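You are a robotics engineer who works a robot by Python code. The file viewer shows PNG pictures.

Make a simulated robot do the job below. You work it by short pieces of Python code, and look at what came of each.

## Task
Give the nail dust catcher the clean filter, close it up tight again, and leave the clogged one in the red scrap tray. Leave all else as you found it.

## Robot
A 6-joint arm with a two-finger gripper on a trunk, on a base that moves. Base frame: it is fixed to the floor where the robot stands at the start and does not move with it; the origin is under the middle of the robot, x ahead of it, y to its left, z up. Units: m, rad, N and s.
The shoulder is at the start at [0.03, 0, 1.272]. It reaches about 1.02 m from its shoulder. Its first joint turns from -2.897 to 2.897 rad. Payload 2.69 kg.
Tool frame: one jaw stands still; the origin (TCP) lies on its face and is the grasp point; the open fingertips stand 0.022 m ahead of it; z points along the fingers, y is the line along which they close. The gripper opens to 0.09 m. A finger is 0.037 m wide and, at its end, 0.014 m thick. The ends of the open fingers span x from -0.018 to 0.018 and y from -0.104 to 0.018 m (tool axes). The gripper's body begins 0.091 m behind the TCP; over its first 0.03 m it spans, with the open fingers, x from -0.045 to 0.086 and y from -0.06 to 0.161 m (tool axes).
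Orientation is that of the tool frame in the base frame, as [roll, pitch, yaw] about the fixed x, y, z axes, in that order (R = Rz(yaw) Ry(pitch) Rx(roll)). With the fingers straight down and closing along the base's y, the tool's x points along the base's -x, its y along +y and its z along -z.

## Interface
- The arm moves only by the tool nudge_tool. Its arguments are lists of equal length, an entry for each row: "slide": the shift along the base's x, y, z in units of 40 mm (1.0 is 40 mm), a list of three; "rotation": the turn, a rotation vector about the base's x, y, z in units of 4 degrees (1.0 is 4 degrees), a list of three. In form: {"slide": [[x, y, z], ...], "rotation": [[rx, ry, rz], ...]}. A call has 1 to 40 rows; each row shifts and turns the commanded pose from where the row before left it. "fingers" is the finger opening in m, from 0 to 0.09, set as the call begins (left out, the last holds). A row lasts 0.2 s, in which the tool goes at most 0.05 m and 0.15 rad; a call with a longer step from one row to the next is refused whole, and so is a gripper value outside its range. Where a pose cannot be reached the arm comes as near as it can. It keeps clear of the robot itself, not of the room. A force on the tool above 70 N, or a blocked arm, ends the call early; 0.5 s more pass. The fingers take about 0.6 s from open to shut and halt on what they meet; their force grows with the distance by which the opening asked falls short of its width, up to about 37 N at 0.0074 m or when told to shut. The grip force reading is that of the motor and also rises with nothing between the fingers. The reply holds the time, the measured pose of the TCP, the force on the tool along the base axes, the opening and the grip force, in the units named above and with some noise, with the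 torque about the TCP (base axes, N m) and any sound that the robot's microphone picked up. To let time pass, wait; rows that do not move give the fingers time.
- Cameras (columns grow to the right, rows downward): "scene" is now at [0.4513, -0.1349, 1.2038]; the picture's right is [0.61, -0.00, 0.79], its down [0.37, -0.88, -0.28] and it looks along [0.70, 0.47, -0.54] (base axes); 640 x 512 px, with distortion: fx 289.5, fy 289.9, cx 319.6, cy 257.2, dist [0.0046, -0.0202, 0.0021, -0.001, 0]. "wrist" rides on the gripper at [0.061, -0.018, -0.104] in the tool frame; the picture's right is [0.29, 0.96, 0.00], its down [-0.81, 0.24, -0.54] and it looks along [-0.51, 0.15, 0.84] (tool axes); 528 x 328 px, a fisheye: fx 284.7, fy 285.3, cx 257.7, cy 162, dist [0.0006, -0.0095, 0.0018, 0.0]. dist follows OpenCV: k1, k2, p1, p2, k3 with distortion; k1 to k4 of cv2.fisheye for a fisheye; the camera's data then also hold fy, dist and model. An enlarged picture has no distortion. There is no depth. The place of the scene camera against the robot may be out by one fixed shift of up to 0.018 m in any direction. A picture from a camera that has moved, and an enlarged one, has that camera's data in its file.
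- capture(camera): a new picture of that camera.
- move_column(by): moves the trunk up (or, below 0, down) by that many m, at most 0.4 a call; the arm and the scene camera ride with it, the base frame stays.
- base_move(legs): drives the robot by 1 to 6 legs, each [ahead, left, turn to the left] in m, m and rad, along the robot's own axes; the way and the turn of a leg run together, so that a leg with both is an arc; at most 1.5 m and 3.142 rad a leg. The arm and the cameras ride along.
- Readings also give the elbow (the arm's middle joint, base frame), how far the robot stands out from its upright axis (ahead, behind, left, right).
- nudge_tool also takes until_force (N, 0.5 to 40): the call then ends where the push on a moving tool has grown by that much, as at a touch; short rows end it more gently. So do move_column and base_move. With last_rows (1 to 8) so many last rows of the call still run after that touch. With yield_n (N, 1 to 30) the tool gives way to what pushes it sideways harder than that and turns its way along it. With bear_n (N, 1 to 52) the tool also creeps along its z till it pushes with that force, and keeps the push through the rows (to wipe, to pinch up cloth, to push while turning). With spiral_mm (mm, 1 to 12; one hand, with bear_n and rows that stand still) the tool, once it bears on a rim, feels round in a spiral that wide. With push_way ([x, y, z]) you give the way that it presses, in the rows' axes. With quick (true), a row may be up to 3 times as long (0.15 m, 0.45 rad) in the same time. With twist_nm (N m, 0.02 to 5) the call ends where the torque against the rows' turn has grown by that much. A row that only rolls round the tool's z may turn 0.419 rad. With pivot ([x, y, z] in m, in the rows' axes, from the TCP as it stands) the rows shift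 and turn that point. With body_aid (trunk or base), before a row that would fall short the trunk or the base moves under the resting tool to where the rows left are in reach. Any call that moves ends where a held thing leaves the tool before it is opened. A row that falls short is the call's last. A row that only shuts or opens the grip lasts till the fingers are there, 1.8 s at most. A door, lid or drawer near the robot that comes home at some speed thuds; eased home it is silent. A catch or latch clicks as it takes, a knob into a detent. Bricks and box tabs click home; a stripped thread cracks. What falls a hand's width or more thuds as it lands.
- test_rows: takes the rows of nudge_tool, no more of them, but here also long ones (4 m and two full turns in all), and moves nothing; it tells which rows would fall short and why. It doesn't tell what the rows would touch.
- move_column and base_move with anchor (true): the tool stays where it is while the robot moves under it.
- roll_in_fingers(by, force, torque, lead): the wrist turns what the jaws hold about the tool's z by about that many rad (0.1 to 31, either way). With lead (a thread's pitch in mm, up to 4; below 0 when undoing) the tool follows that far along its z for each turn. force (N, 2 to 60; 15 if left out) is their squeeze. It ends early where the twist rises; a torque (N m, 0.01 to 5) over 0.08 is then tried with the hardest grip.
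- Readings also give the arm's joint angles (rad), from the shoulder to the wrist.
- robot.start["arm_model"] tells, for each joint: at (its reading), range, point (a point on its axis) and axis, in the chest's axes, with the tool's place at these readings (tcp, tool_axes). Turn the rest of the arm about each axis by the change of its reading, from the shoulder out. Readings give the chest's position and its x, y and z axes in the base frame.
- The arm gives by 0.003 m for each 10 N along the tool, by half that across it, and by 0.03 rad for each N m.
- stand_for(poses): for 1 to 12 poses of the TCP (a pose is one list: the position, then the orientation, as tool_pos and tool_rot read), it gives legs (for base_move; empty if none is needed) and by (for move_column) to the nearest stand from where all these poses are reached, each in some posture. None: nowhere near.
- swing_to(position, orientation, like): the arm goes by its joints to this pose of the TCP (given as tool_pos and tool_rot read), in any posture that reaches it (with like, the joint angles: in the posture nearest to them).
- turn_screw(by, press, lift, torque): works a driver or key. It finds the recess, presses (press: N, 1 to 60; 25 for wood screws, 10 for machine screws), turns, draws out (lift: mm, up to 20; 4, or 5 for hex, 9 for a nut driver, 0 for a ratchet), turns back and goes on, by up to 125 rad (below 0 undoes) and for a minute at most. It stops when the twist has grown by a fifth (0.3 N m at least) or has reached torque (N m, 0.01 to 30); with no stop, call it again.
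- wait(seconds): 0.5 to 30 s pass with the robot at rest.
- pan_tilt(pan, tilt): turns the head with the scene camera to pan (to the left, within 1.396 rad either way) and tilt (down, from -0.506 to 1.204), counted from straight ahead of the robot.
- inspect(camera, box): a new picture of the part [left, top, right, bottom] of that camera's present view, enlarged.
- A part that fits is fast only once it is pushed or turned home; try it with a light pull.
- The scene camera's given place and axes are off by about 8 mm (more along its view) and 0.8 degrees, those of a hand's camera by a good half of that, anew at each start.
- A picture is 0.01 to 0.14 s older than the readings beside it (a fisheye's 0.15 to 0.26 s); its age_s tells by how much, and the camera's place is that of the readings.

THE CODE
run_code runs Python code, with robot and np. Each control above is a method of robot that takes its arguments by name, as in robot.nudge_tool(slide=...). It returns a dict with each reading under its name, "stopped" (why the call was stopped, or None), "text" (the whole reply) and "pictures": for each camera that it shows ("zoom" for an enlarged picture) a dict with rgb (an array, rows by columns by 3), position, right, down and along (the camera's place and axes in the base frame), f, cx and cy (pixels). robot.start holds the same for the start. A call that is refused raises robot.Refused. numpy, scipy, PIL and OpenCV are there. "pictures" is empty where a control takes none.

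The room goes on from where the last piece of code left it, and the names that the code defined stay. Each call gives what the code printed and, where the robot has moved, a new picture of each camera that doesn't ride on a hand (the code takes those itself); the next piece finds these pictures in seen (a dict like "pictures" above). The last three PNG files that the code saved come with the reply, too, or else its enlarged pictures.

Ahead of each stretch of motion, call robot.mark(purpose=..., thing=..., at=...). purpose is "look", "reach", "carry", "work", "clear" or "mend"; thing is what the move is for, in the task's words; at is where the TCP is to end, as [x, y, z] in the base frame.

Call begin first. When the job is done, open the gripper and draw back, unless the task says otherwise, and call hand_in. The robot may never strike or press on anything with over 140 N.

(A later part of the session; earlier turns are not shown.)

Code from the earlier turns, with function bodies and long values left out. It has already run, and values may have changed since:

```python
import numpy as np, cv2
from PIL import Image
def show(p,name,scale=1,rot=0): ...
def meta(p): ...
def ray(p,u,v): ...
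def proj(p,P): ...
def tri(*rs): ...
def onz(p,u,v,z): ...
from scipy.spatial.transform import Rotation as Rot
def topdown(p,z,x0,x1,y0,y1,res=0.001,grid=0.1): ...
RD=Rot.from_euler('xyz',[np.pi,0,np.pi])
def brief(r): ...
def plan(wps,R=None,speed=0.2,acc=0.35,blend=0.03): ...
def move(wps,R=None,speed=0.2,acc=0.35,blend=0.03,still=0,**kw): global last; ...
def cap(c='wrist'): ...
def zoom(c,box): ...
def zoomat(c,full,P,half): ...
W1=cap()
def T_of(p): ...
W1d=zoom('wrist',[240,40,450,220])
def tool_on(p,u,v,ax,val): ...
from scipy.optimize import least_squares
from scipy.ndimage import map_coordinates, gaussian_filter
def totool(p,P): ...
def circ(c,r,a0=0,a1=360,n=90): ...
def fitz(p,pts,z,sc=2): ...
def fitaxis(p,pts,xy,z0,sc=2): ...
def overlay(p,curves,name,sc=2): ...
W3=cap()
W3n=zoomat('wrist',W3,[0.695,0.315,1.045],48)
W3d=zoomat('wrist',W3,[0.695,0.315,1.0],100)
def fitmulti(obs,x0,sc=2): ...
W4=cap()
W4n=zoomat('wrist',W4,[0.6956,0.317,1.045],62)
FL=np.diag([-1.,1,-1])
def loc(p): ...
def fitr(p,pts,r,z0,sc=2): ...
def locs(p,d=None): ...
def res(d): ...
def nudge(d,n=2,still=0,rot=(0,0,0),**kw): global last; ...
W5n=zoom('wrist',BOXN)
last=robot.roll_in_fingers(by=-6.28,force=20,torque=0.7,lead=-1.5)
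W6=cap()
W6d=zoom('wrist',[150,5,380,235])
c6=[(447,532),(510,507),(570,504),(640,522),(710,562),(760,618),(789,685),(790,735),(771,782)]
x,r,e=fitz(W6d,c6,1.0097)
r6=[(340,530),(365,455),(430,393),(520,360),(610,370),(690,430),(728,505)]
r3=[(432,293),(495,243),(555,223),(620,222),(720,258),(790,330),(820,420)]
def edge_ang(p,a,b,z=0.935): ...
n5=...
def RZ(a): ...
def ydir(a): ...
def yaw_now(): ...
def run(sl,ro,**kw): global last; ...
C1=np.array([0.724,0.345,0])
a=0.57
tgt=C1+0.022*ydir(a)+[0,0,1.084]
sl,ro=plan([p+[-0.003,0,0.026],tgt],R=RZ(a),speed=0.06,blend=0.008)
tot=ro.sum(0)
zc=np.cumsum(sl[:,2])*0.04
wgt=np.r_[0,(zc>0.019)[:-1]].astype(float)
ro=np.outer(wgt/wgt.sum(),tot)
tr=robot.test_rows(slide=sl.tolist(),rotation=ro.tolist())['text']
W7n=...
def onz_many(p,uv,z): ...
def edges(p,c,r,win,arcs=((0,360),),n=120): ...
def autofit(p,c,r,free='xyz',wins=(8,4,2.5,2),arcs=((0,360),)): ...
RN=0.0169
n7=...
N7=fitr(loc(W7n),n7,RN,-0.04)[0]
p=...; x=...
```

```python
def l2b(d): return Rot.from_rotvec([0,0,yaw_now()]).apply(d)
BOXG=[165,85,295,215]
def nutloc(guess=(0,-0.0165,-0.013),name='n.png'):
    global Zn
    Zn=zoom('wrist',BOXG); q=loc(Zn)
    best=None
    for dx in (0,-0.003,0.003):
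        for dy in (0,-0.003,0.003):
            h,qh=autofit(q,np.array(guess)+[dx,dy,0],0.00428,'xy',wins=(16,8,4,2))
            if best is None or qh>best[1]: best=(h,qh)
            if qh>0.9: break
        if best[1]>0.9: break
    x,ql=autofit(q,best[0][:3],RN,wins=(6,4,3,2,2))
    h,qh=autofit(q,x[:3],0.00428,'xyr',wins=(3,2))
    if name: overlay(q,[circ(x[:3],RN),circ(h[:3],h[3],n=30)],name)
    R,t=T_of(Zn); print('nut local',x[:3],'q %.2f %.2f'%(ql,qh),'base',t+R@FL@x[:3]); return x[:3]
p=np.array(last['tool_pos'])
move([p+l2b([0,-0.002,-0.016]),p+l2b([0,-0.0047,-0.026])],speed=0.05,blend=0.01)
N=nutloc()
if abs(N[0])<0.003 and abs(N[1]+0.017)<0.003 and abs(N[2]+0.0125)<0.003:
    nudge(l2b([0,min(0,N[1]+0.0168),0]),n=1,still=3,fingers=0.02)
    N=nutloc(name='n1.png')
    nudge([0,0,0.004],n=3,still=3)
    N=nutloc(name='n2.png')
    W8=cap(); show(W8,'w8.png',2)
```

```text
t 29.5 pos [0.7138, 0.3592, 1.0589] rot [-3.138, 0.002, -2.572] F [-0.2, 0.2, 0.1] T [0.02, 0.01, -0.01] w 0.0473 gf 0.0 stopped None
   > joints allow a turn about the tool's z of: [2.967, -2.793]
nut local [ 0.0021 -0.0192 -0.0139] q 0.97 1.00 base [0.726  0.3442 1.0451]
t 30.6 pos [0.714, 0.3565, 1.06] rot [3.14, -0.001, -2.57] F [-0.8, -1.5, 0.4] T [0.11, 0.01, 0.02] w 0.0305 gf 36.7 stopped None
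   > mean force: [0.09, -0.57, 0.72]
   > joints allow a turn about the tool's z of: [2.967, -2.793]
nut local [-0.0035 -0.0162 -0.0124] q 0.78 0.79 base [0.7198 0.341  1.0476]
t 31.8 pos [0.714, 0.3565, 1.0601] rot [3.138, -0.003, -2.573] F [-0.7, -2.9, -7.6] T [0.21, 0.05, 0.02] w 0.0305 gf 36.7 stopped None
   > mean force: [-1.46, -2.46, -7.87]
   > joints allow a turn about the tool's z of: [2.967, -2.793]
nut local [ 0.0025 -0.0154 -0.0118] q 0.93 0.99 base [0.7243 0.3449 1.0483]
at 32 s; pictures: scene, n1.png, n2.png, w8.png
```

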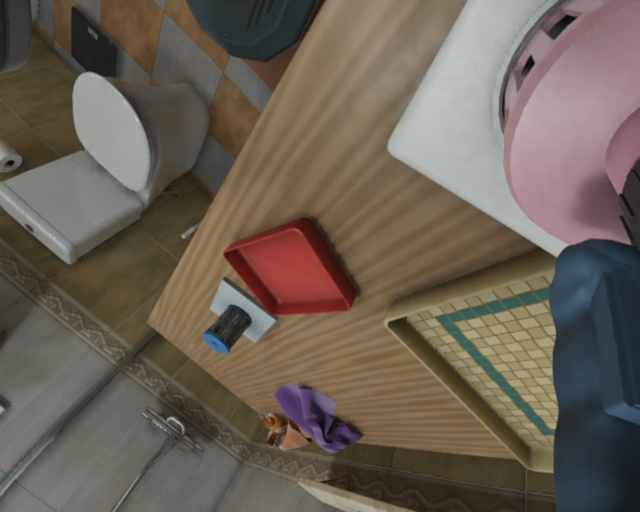

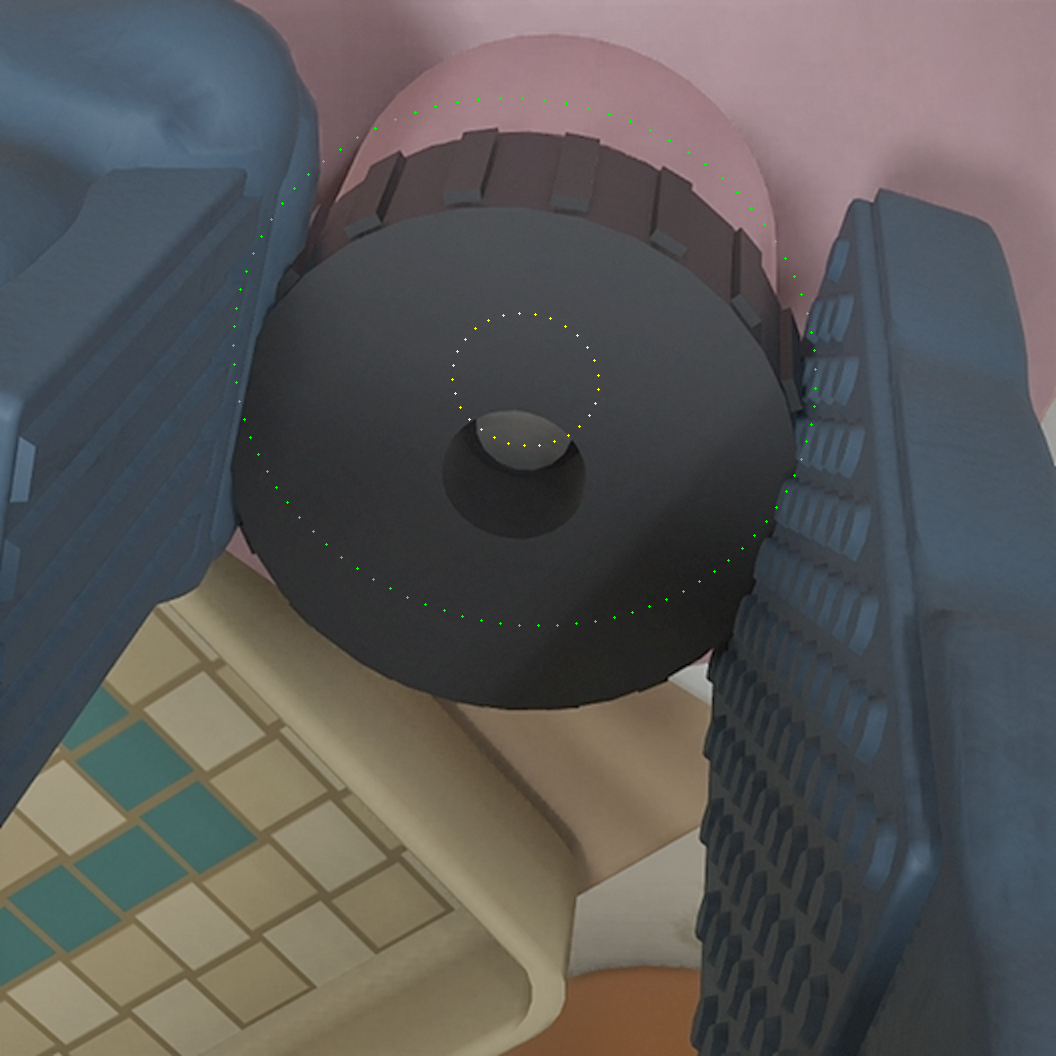

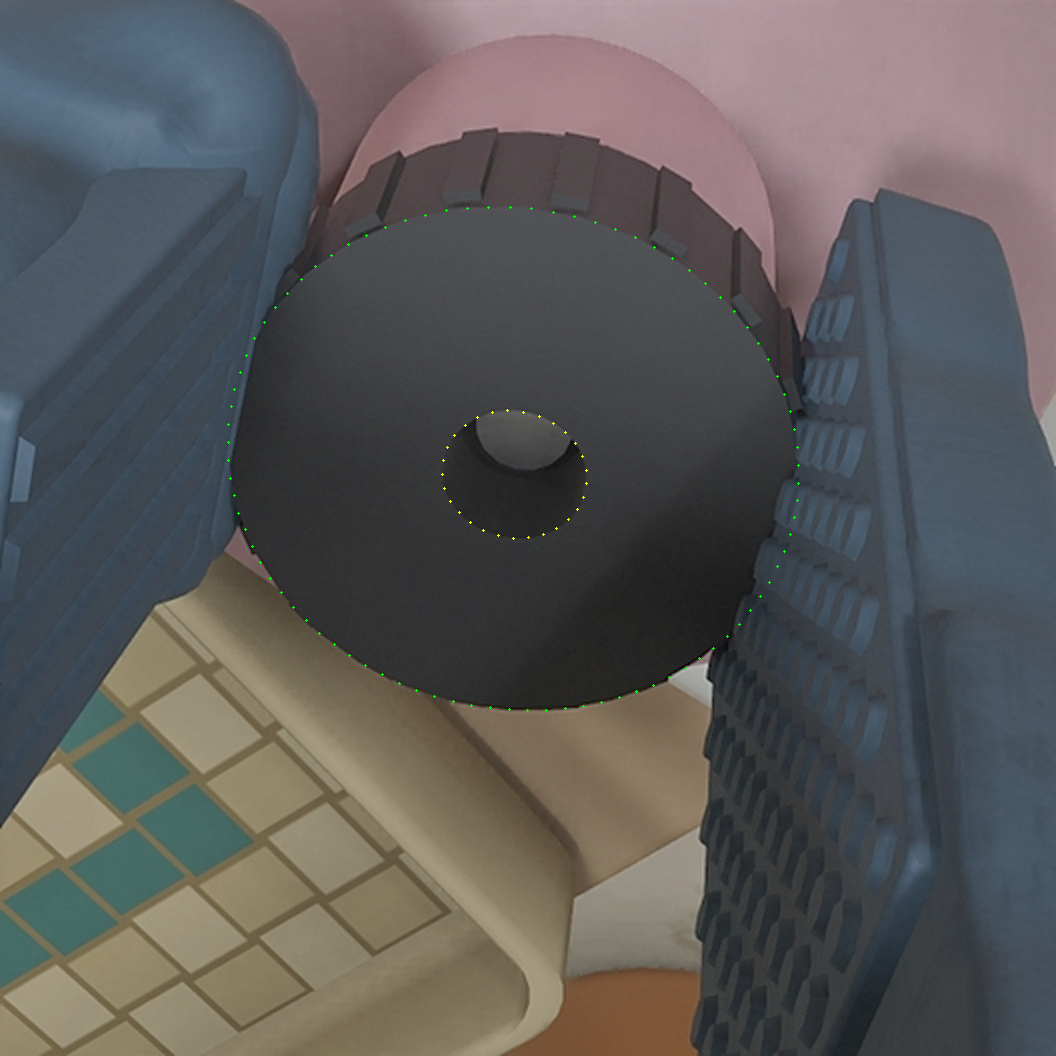

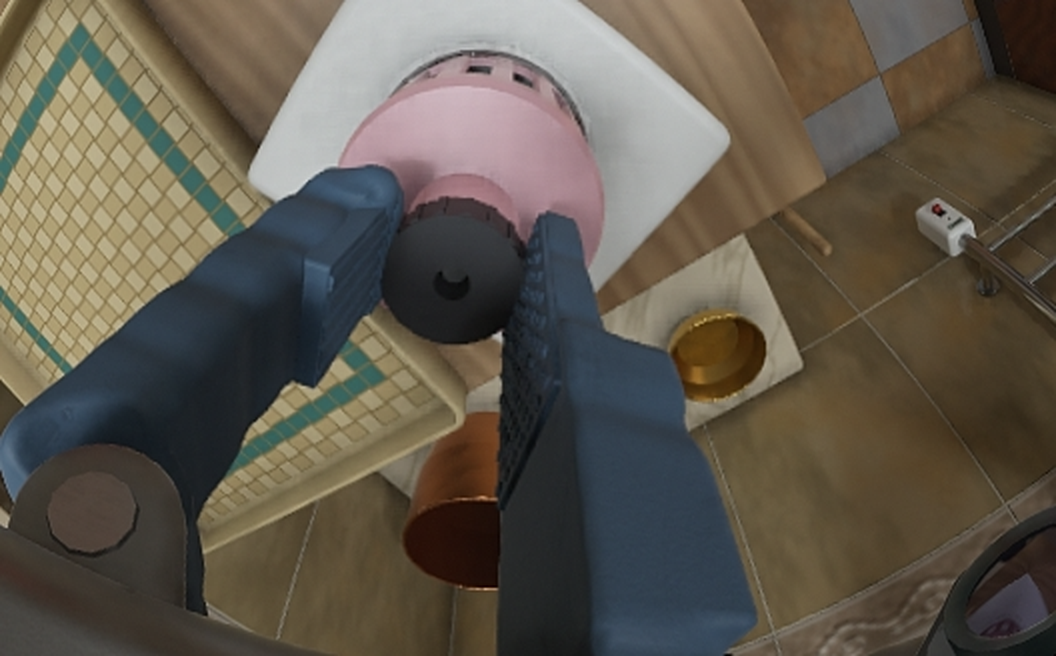

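```python
def gridfind(q,guess,circles,span=0.006,step=0.0003,zs=(0,)):
    im=gaussian_filter(np.log(q['rgb'].astype(float)+8),(1.2,1.2,0))
    gy,gx=np.gradient(im,axis=(0,1)); G=np.sqrt((gx**2+gy**2).sum(-1)); G=np.minimum(G,0.05)
    ds=np.arange(-span,span+1e-9,step); best=(-1,None)
    base=np.vstack([circ(np.array(guess)+[0,0,dz],r,a0,a1,40) for r,dz,a0,a1 in circles])
    for dz in zs:
        D=np.array([[a,b,dz] for a in ds for b in ds])
        uv=proj(q,(base[None]+D[:,None]).reshape(-1,3))
        sc=map_coordinates(G,[uv[:,1],uv[:,0]],order=1).reshape(len(D),-1).mean(1)
        if sc.max()>best[0]: best=(sc.max(),np.array(guess)+D[sc.argmax()])
    return best[1],best[0]/0.05
def nutloc(guess=(0,-0.0165,-0.012),name='n.png',box=None,stud=None):
    global Zn
    Zn=zoom('wrist',box or BOXG); q=loc(Zn)
    c,sc=gridfind(q,guess,[(0.00428,0,0,360),(RN,0,0,360)],span=0.008,zs=(-0.006,-0.003,0,0.003,0.006))
    x,ql=autofit(q,c,RN,wins=(5,3,2,2))
    h,qh=autofit(q,x[:3],0.00428,'xyr',wins=(3,2))
    cur=[circ(x[:3],RN),circ(h[:3],h[3],n=30)]
    hb,sb=gridfind(q,x[:3]+[0,0,-0.035],[(0.0159,0,130,230)],span=0,zs=np.arange(-0.012,0.003,0.0001))
    st,ss=gridfind(q,x[:3]+[0,0,-0.006],[(0.003,0,-40,40)],span=0,zs=np.arange(-0.008,0.001,0.00005))
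    cur+=[circ(hb,0.0159,130,230,20),circ(st,0.003,-60,60,8)]
    if name: overlay(q,cur,name)
    R,t=T_of(Zn); print('nut local',x[:3],'score %.2f q %.2f'%(sc,ql),'base',t+R@FL@x[:3],'over hub foot %.4f stud depth %.4f'%(x[2]-hb[2],x[2]-st[2])); return x[:3]
nudge([0,0,0.005],n=3,still=2)
N=nutloc(); W9=cap(); show(W9,'w9.png',2)
```

```text
t 33.2 pos [0.7171, 0.3586, 1.0624] rot [3.136, 0.002, -2.572] F [0.0, 0.2, -17.9] T [0.18, 0.2, 0.01] w 0.0305 gf 36.7 stopped None
   > mean force: [0.34, 0.13, -17.1]
   > joints allow a turn about the tool's z of: [2.967, -2.793]
nut local [ 0.0025 -0.0154 -0.0117] score 0.97 q 0.93 base [0.7275 0.347  1.0506] over hub foot 0.0342 stud depth 0.0069
at 33 s; pictures: scene, n.png, w9.png
```

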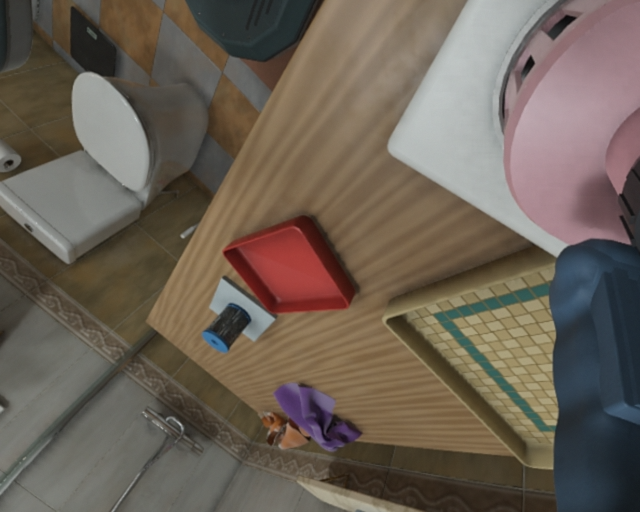

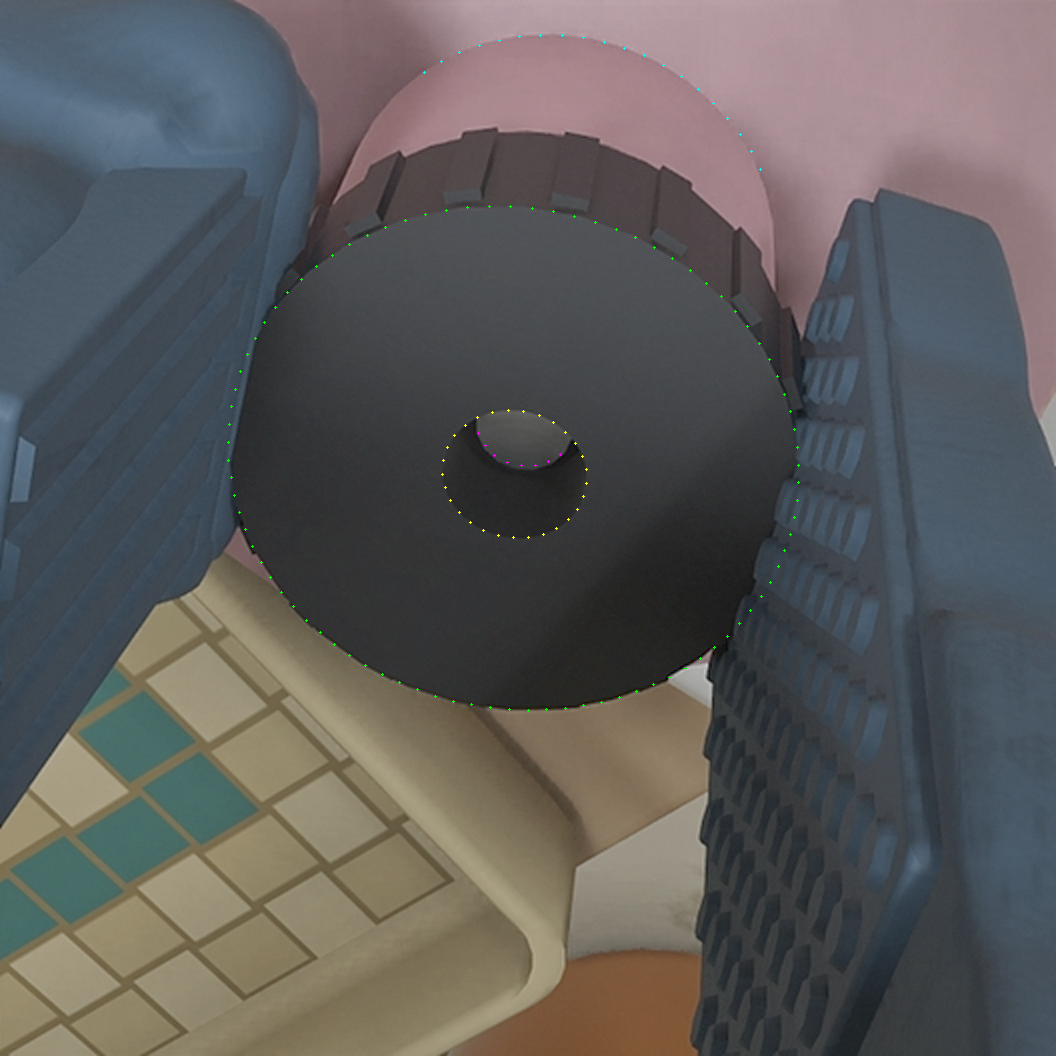

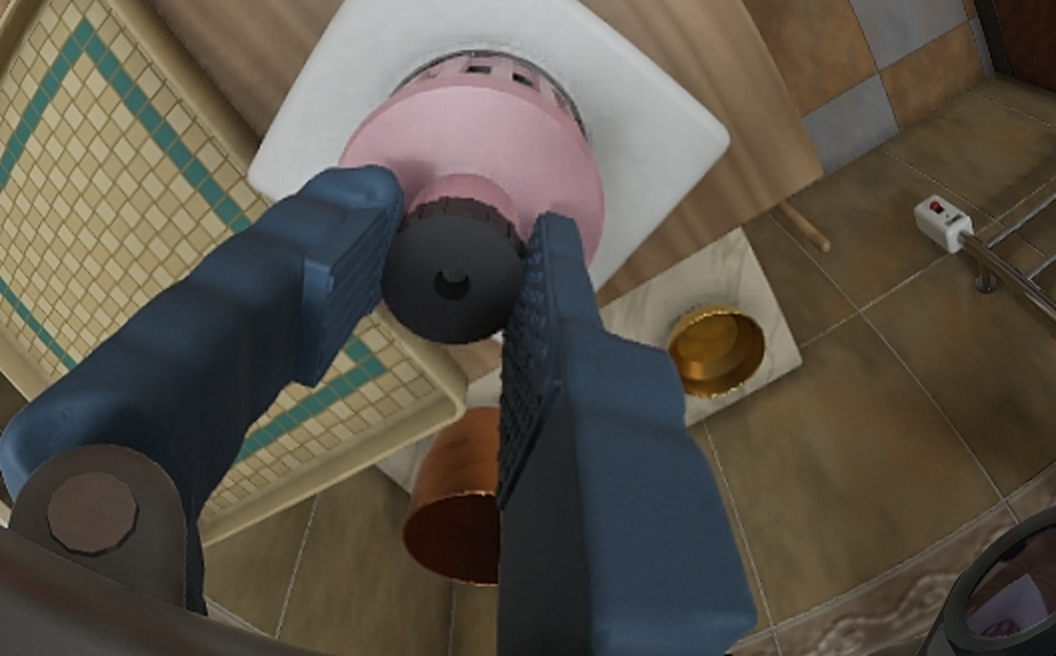

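```python
p=np.array(last['tool_pos']); piv=l2b([N[0],N[1],0])
d=np.array([0.6956,0.3175,0])-(p+piv); d[2]=0
n=16; u=(1-np.cos(np.linspace(0,np.pi,n+1)))/2
sl=np.outer(np.diff(u),d); sl[:3,2]+=0.001; sl[-3:,2]-=0.001
ro=np.outer(np.diff(u),[0,0,-0.57])
sl=np.vstack([sl,[[0,0,-0.009/5]]*5,np.zeros((2,3))]); ro=np.vstack([ro,np.zeros((7,3))])
robot.mark(purpose='mend',thing='nail dust catcher',at=[0.693,0.333,1.06])
run(sl/0.04,ro/np.radians(4),pivot=piv.tolist())
N=nutloc(); W10=cap(); show(W10,'w10.png',2)
Image.fromarray(np.hstack([topdown(W4,0.935,0.52,0.9,0.1,0.5),topdown(W10,0.935,0.52,0.9,0.1,0.5)])).save('t1.png')
piv=l2b([N[0],N[1],0])
for ang in (3.3,-2.4):
    print(robot.test_rows(slide=[[0,0,0]]*24,rotation=[[0,0,ang/24/np.radians(4)]]*24,pivot=piv.tolist())['text'])
```

```text
t 37.9 pos [0.6915, 0.3316, 1.0598] rot [-3.138, 0.006, -3.138] F [0.5, 1.0, -15.6] T [0.21, 0.06, 0.05] w 0.0305 gf 37.2 stopped None
   > mean force: [0.83, 0.62, -15.65]
   > joints allow a turn about the tool's z of: [2.443, -3.491]
nut local [ 0.0025 -0.0154 -0.0119] score 0.94 q 0.93 base [0.6942 0.3162 1.048 ] over hub foot 0.0343 stud depth 0.0071
every row is in reach
every row is in reach
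at 38 s; pictures: scene, n.png, w10.png, t1.png
```

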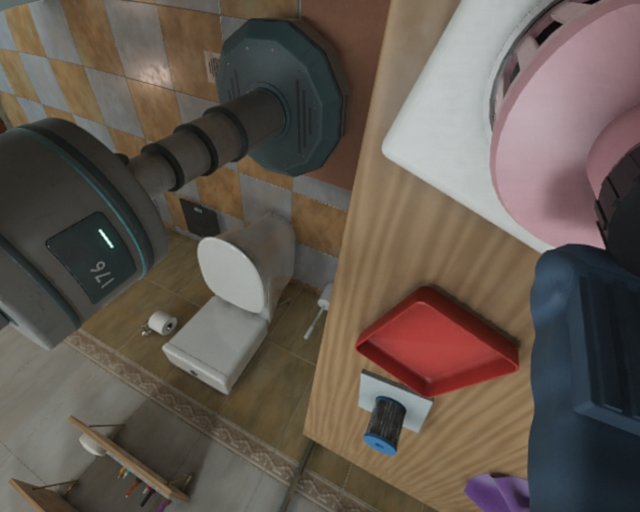

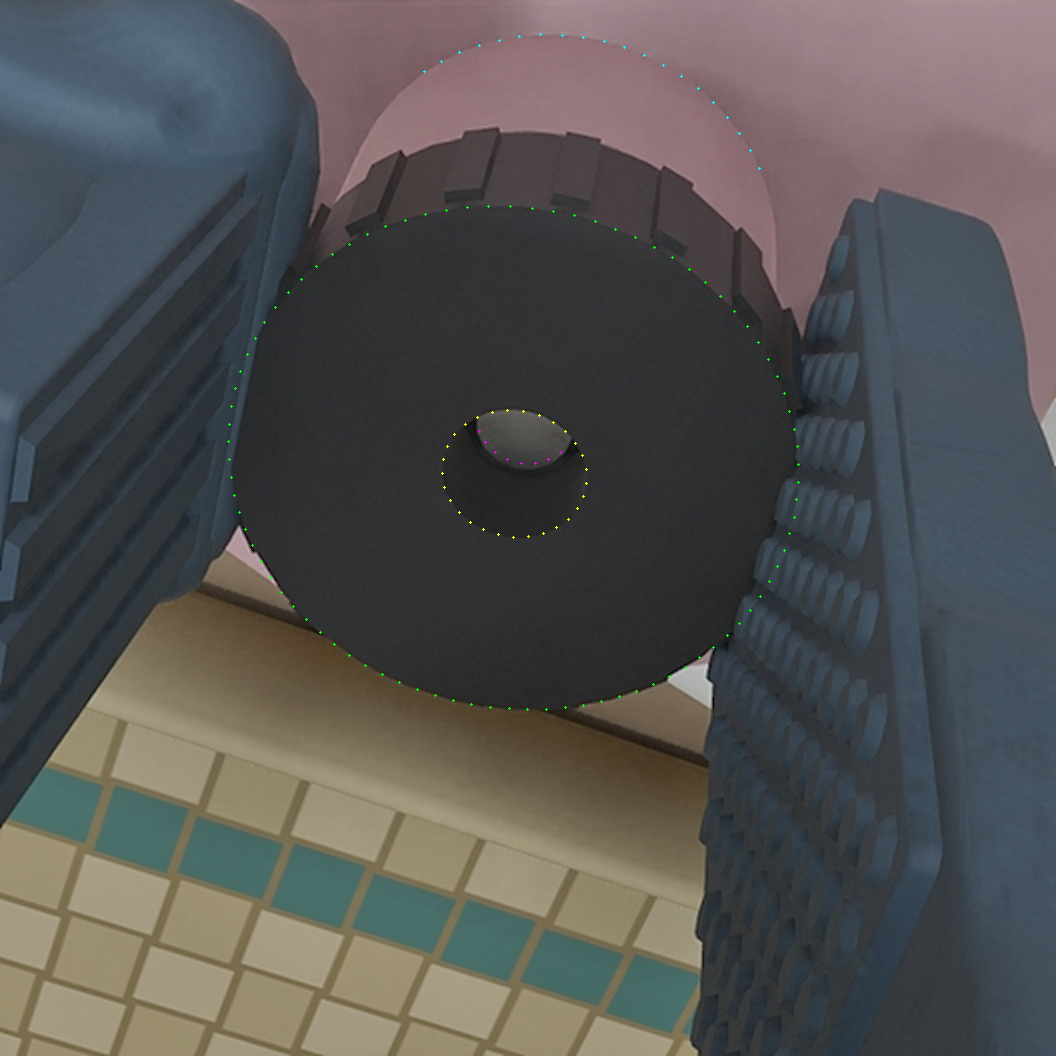

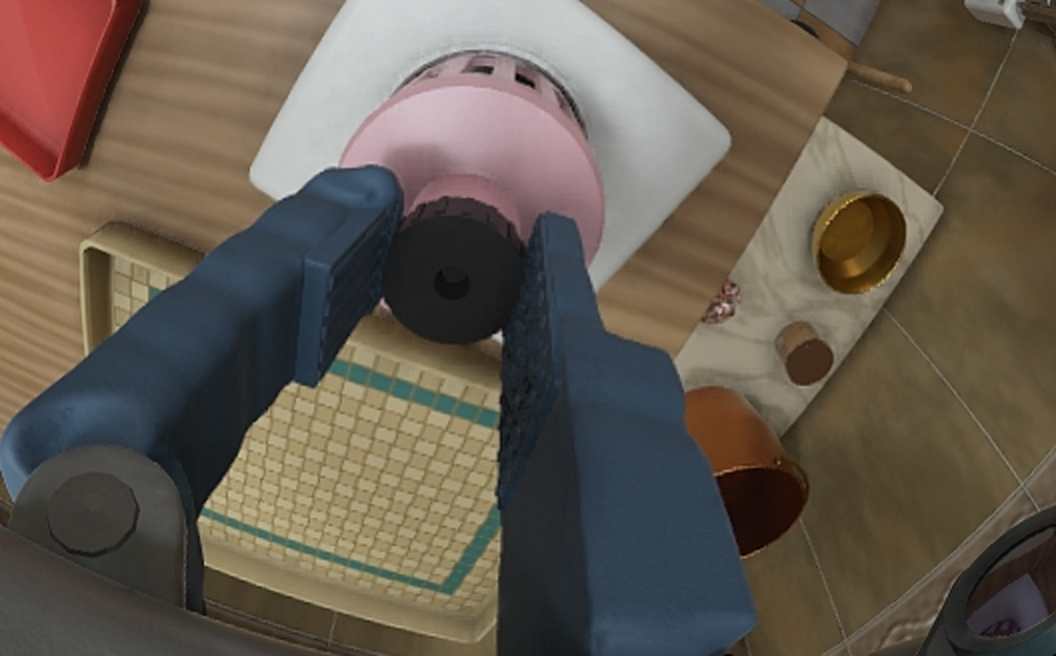

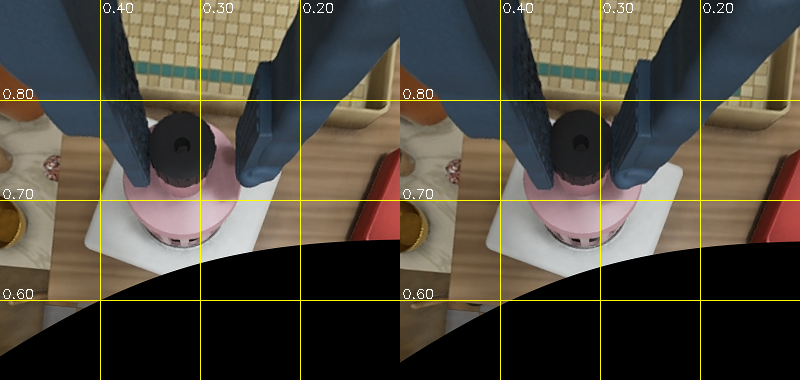

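```python
nudge([0,0,-0.006],n=4,still=2)
N=nutloc()
```

```text
t 39.2 pos [0.6921, 0.3316, 1.0586] rot [-3.136, 0.006, -3.136] F [2.5, -1.6, -4.0] T [0.2, 0.15, 0.03] w 0.0305 gf 36.6 stopped None
   > mean force: [3.09, -1.43, -3.64]
   > joints allow a turn about the tool's z of: [2.443, -3.491]
nut local [ 0.0027 -0.0154 -0.0122] score 0.94 q 0.93 base [0.695  0.3162 1.0465] over hub foot 0.0355 stud depth 0.0072
at 39 s; pictures: scene, n.png
```

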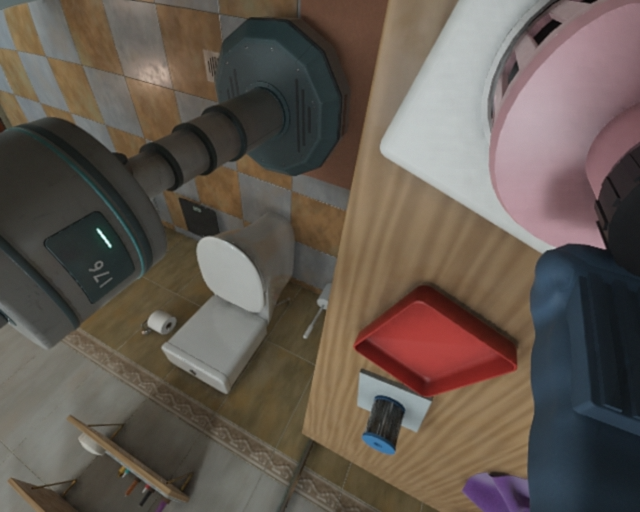

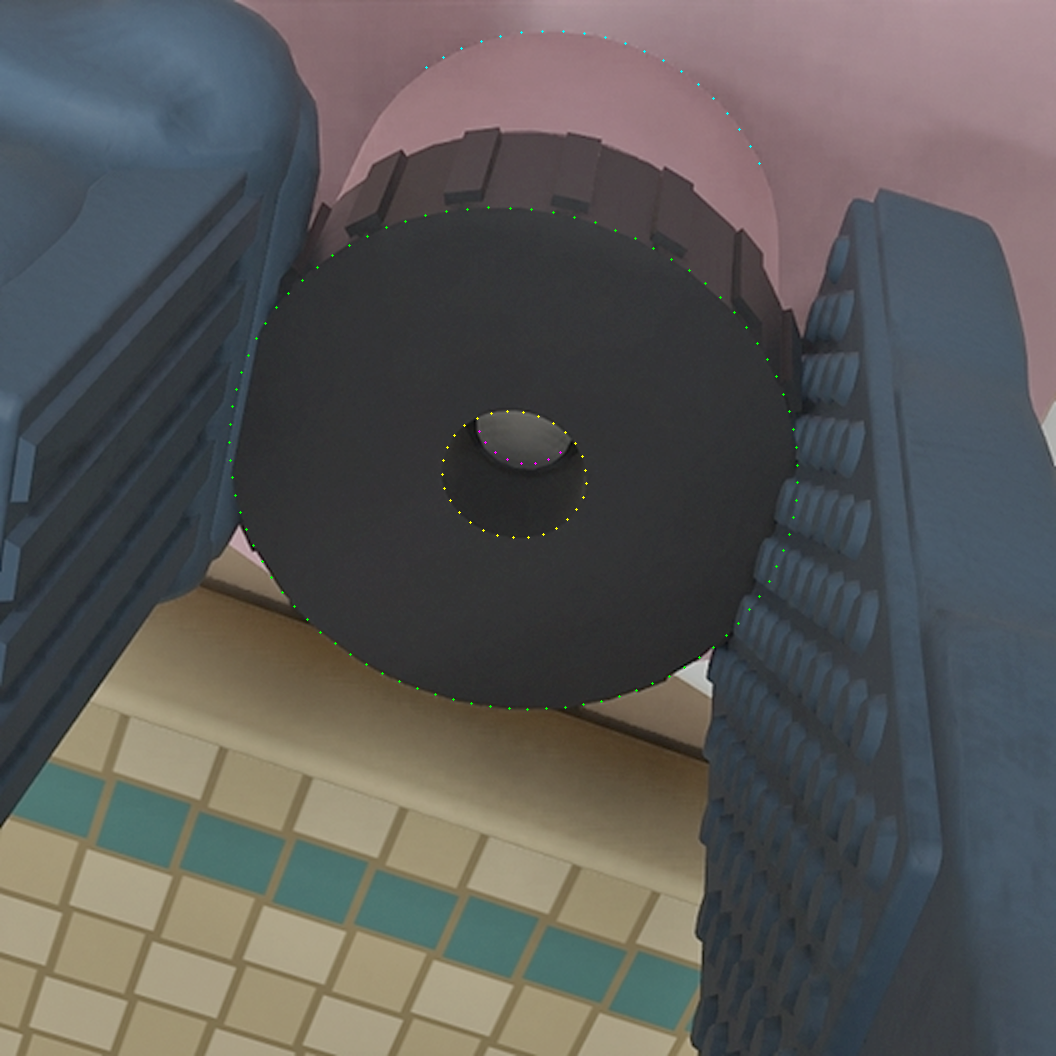

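```python
def turn(ang,pivl,dz=0,shift=(0,0,0),step=0.14,pre=0,still=2,**kw):
    n=max(3,int(np.ceil(abs(ang)/step))+1)
    wg=np.ones(n); wg[0]=wg[-1]=0.5; wg/=wg.sum()
    sl=np.outer(wg,np.array(shift,float)+[0,0,dz]); ro=np.outer(wg,[0,0,ang])
    sl=np.vstack([np.zeros((pre,3)),sl,np.zeros((still,3))]); ro=np.vstack([np.zeros((pre,3)),ro,np.zeros((still,3))])
    return run(sl/0.04,ro/np.radians(4),pivot=l2b([pivl[0],pivl[1],0]).tolist(),**kw)
robot.mark(purpose='work',thing='nut of the nail dust catcher',at=[0.697,0.301,1.06])
turn(1.6,[0.0022,-0.0153],shift=(0.001,-0.0004,-0.0005))
N=nutloc(); Wc=cap(); show(Wc,'w.png',2)
```

```text
t 42.3 pos [0.6793, 0.3143, 1.0585] rot [-3.139, 0.0, -1.546] F [-0.1, -4.3, -1.5] T [-0.01, 0.06, -0.1] w 0.0305 gf 37.0 stopped None
   > mean force: [0.39, -3.51, -1.56]
   > joints allow a turn about the tool's z of: [4.014, -1.745]
nut local [ 0.0026 -0.0154 -0.012 ] score 0.94 q 0.90 base [0.6946 0.3173 1.0465] over hub foot 0.0373 stud depth 0.0076
at 42 s; pictures: scene, n.png, w.png
```

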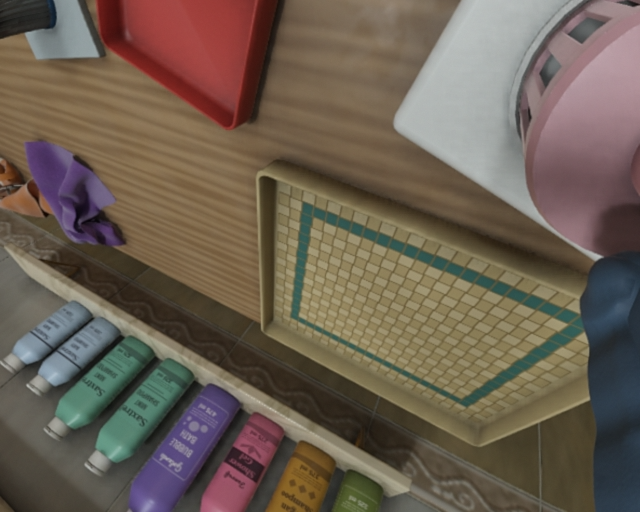

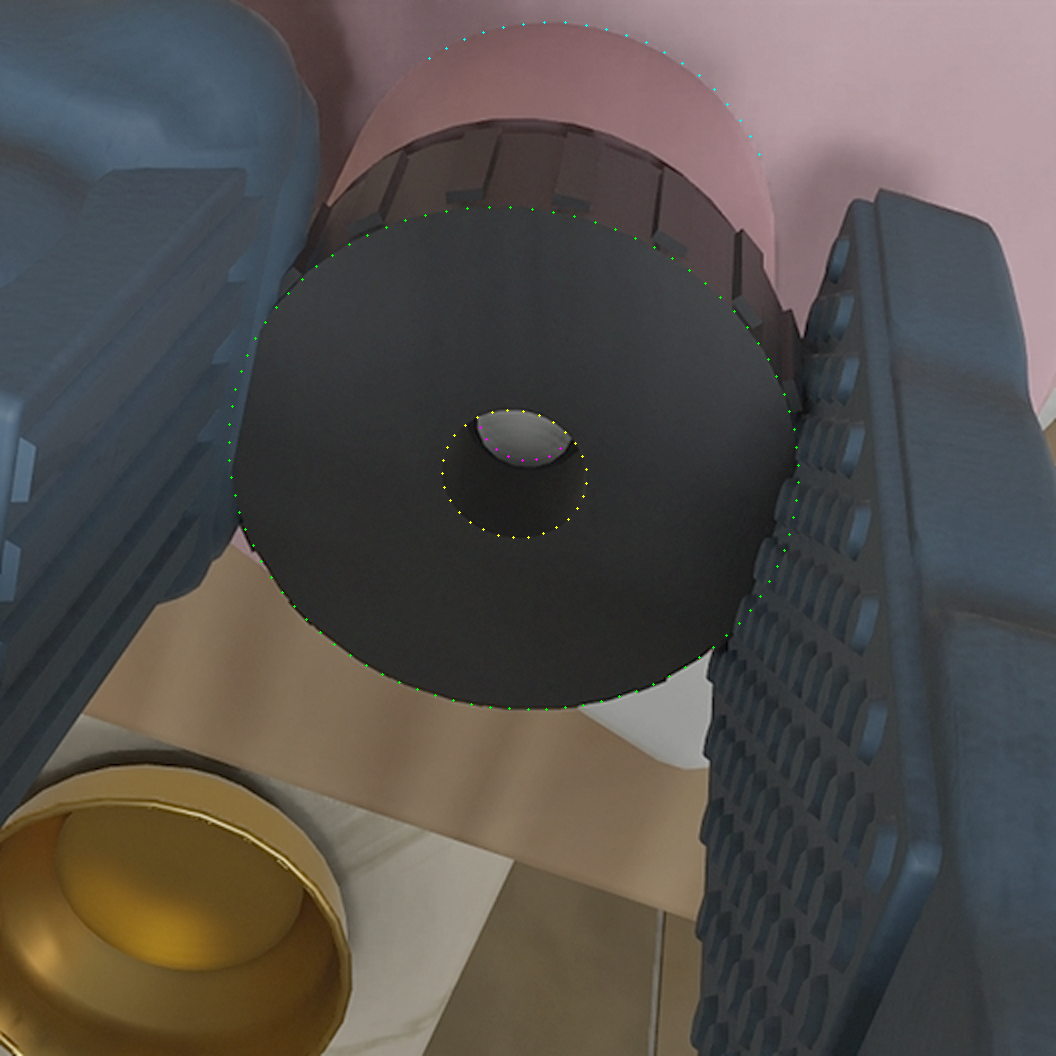

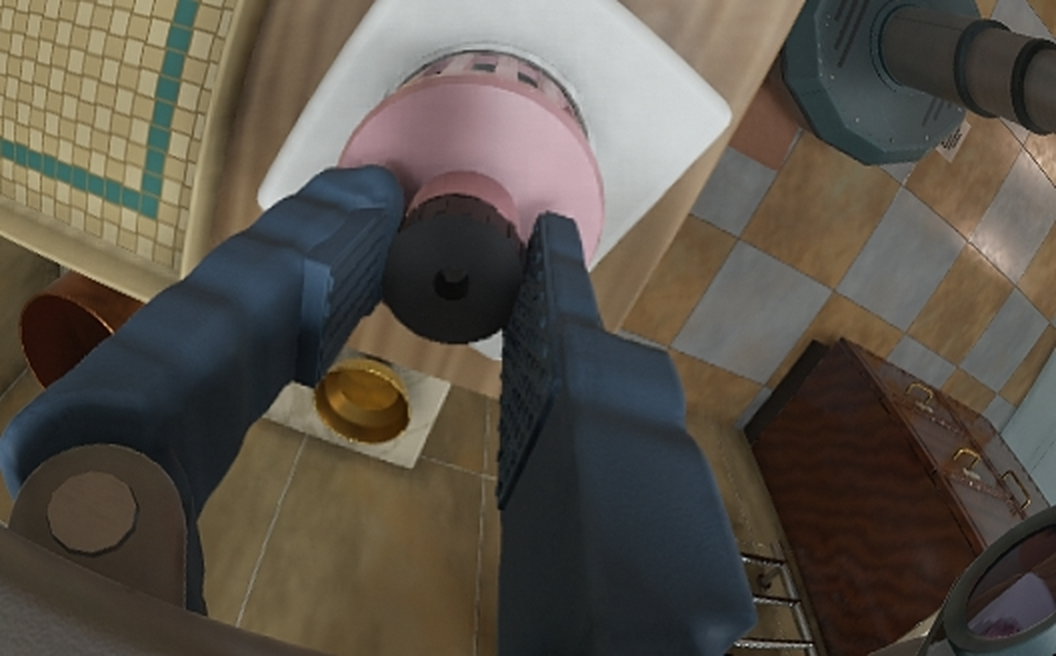

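```python
turn(1.62,[0.0026,-0.0156],shift=(0,-0.0008,0.0006))
N=nutloc(name='n1.png')
def rewind(ang,N,gap=0.004,dz=0,centre=True):
    # open, ease the fixed jaw off the nut, and swing round it
    dl=np.array([N[0] if centre else 0,N[1]+0.0173+gap,dz])
    nudge(l2b(dl),n=2,still=0,fingers=0.044)
    return turn(ang,[N[0]-dl[0],N[1]-dl[1]],step=0.146,still=0)
rewind(-5.55,N)
N=nutloc(guess=(0,-0.021,-0.012),name='n2.png'); Wc=cap(); show(Wc,'w.png',2)
```

```text
t 45.4 pos [0.6996, 0.3005, 1.0599] rot [3.136, 0.005, 0.084] F [-1.8, 1.8, 2.4] T [-0.01, -0.01, 0.05] w 0.0305 gf 37.0 stopped None
   > mean force: [-1.44, 2.58, 1.87]
   > joints allow a turn about the tool's z of: [5.76, -0.175]
nut local [ 0.0026 -0.0153 -0.012 ] score 0.98 q 0.93 base [0.6956 0.3155 1.0478] over hub foot 0.0388 stud depth 0.0077
t 47.2 pos [0.6965, 0.2935, 1.0547] rot [-3.138, 0.007, 0.077] F [1.0, 0.7, -0.9] T [0.0, -0.02, -0.04] w 0.0447 gf 0.0 stopped None
   > joints allow a turn about the tool's z of: [5.76, -0.175]
t 55.8 pos [0.71, 0.2989, 1.0517] rot [3.139, 0.011, 0.812] F [0.3, -0.8, 0.1] T [-0.01, 0.01, 0.01] w 0.0447 gf 0.0 stopped None
   > joints allow a turn about the tool's z of: [0.175, -5.76]
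nut local [-0.0002 -0.0223 -0.006 ] score 0.99 q 0.88 base [0.6939 0.3143 1.0456] over hub foot 0.0400 stud depth 0.0077
at 56 s; pictures: scene, n1.png, n2.png, w.png
```

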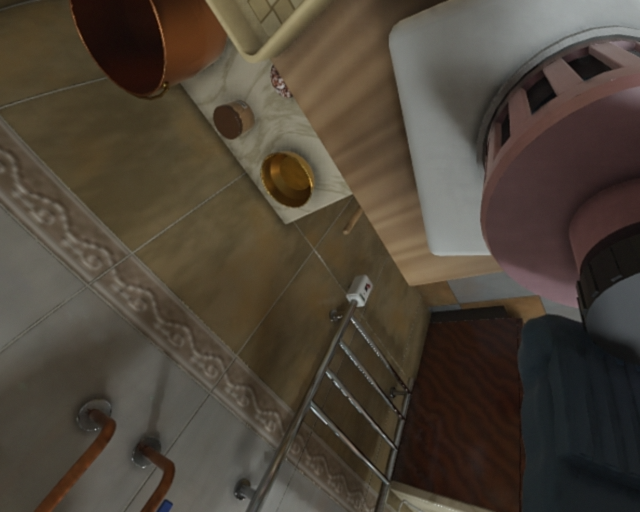

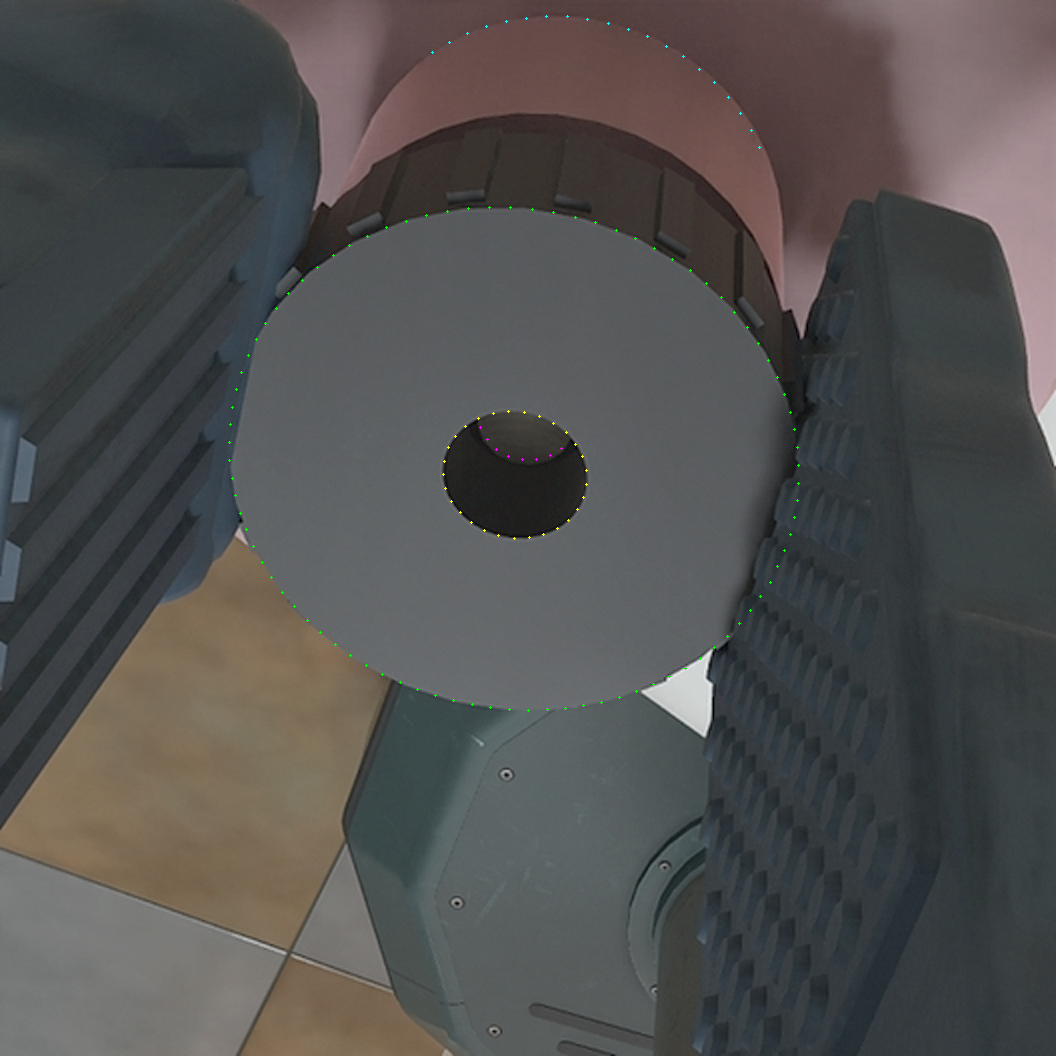

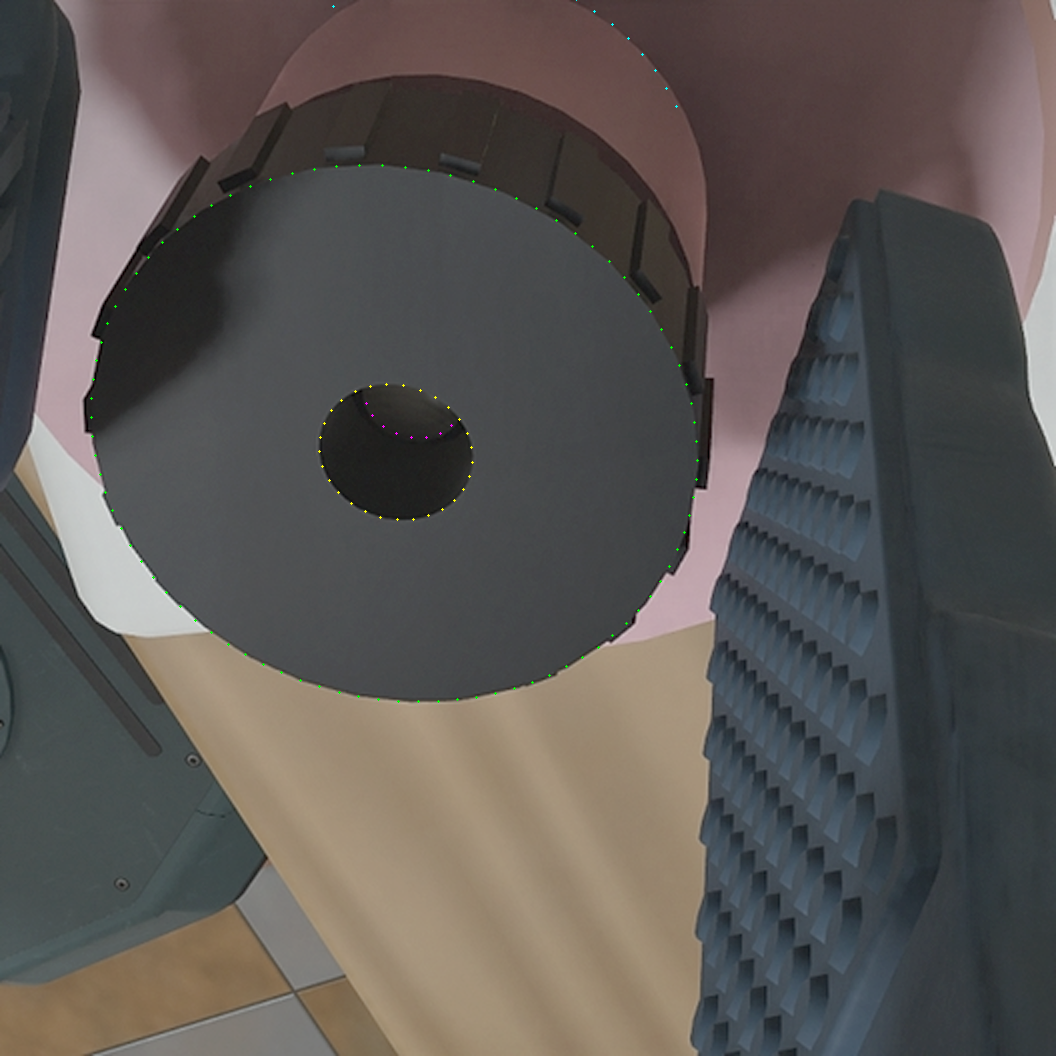

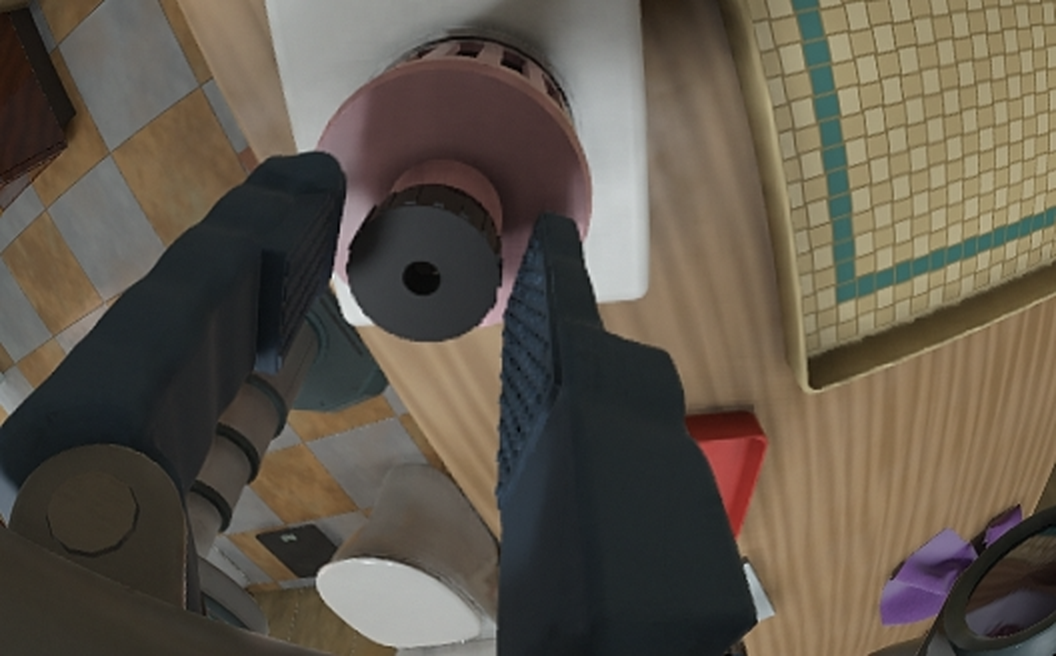

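```python
def regrip(N,z=-0.0122,fingers=0.026):
    nudge(l2b([N[0],N[1]+0.0172,N[2]-z]),n=3)
    N=nutloc(guess=(0,-0.0175,z),name='n0.png')
    if abs(N[0])>0.0035 or abs(N[1]+0.0172)>0.003 or abs(N[2]-z)>0.0035:
        print('off'); return None
    nudge(l2b([0,min(0,N[1]+0.0165),0.5*(N[2]-z)]),n=1,still=2,fingers=fingers)
    return nutloc(name='n0.png')
N=regrip(N)
if N is not None:
    turn(5.52,[N[0],N[1]-0.0001],dz=0.0028,step=0.148,still=1)
    N=nutloc(name='n1.png'); Wc=cap(); show(Wc,'w.png',2)
```

```text
t 56.6 pos [0.7076, 0.3037, 1.0592] rot [3.139, 0.011, 0.814] F [-0.3, 0.3, -0.1] T [-0.01, -0.01, 0.04] w 0.0447 gf 0.0 stopped None
   > joints allow a turn about the tool's z of: [0.175, -5.76]
nut local [-0.0002 -0.0203 -0.0103] score 0.98 q 0.91 base [0.6929 0.3177 1.0488] over hub foot 0.0402 stud depth 0.0079
off
at 57 s; pictures: scene, n0.png
```

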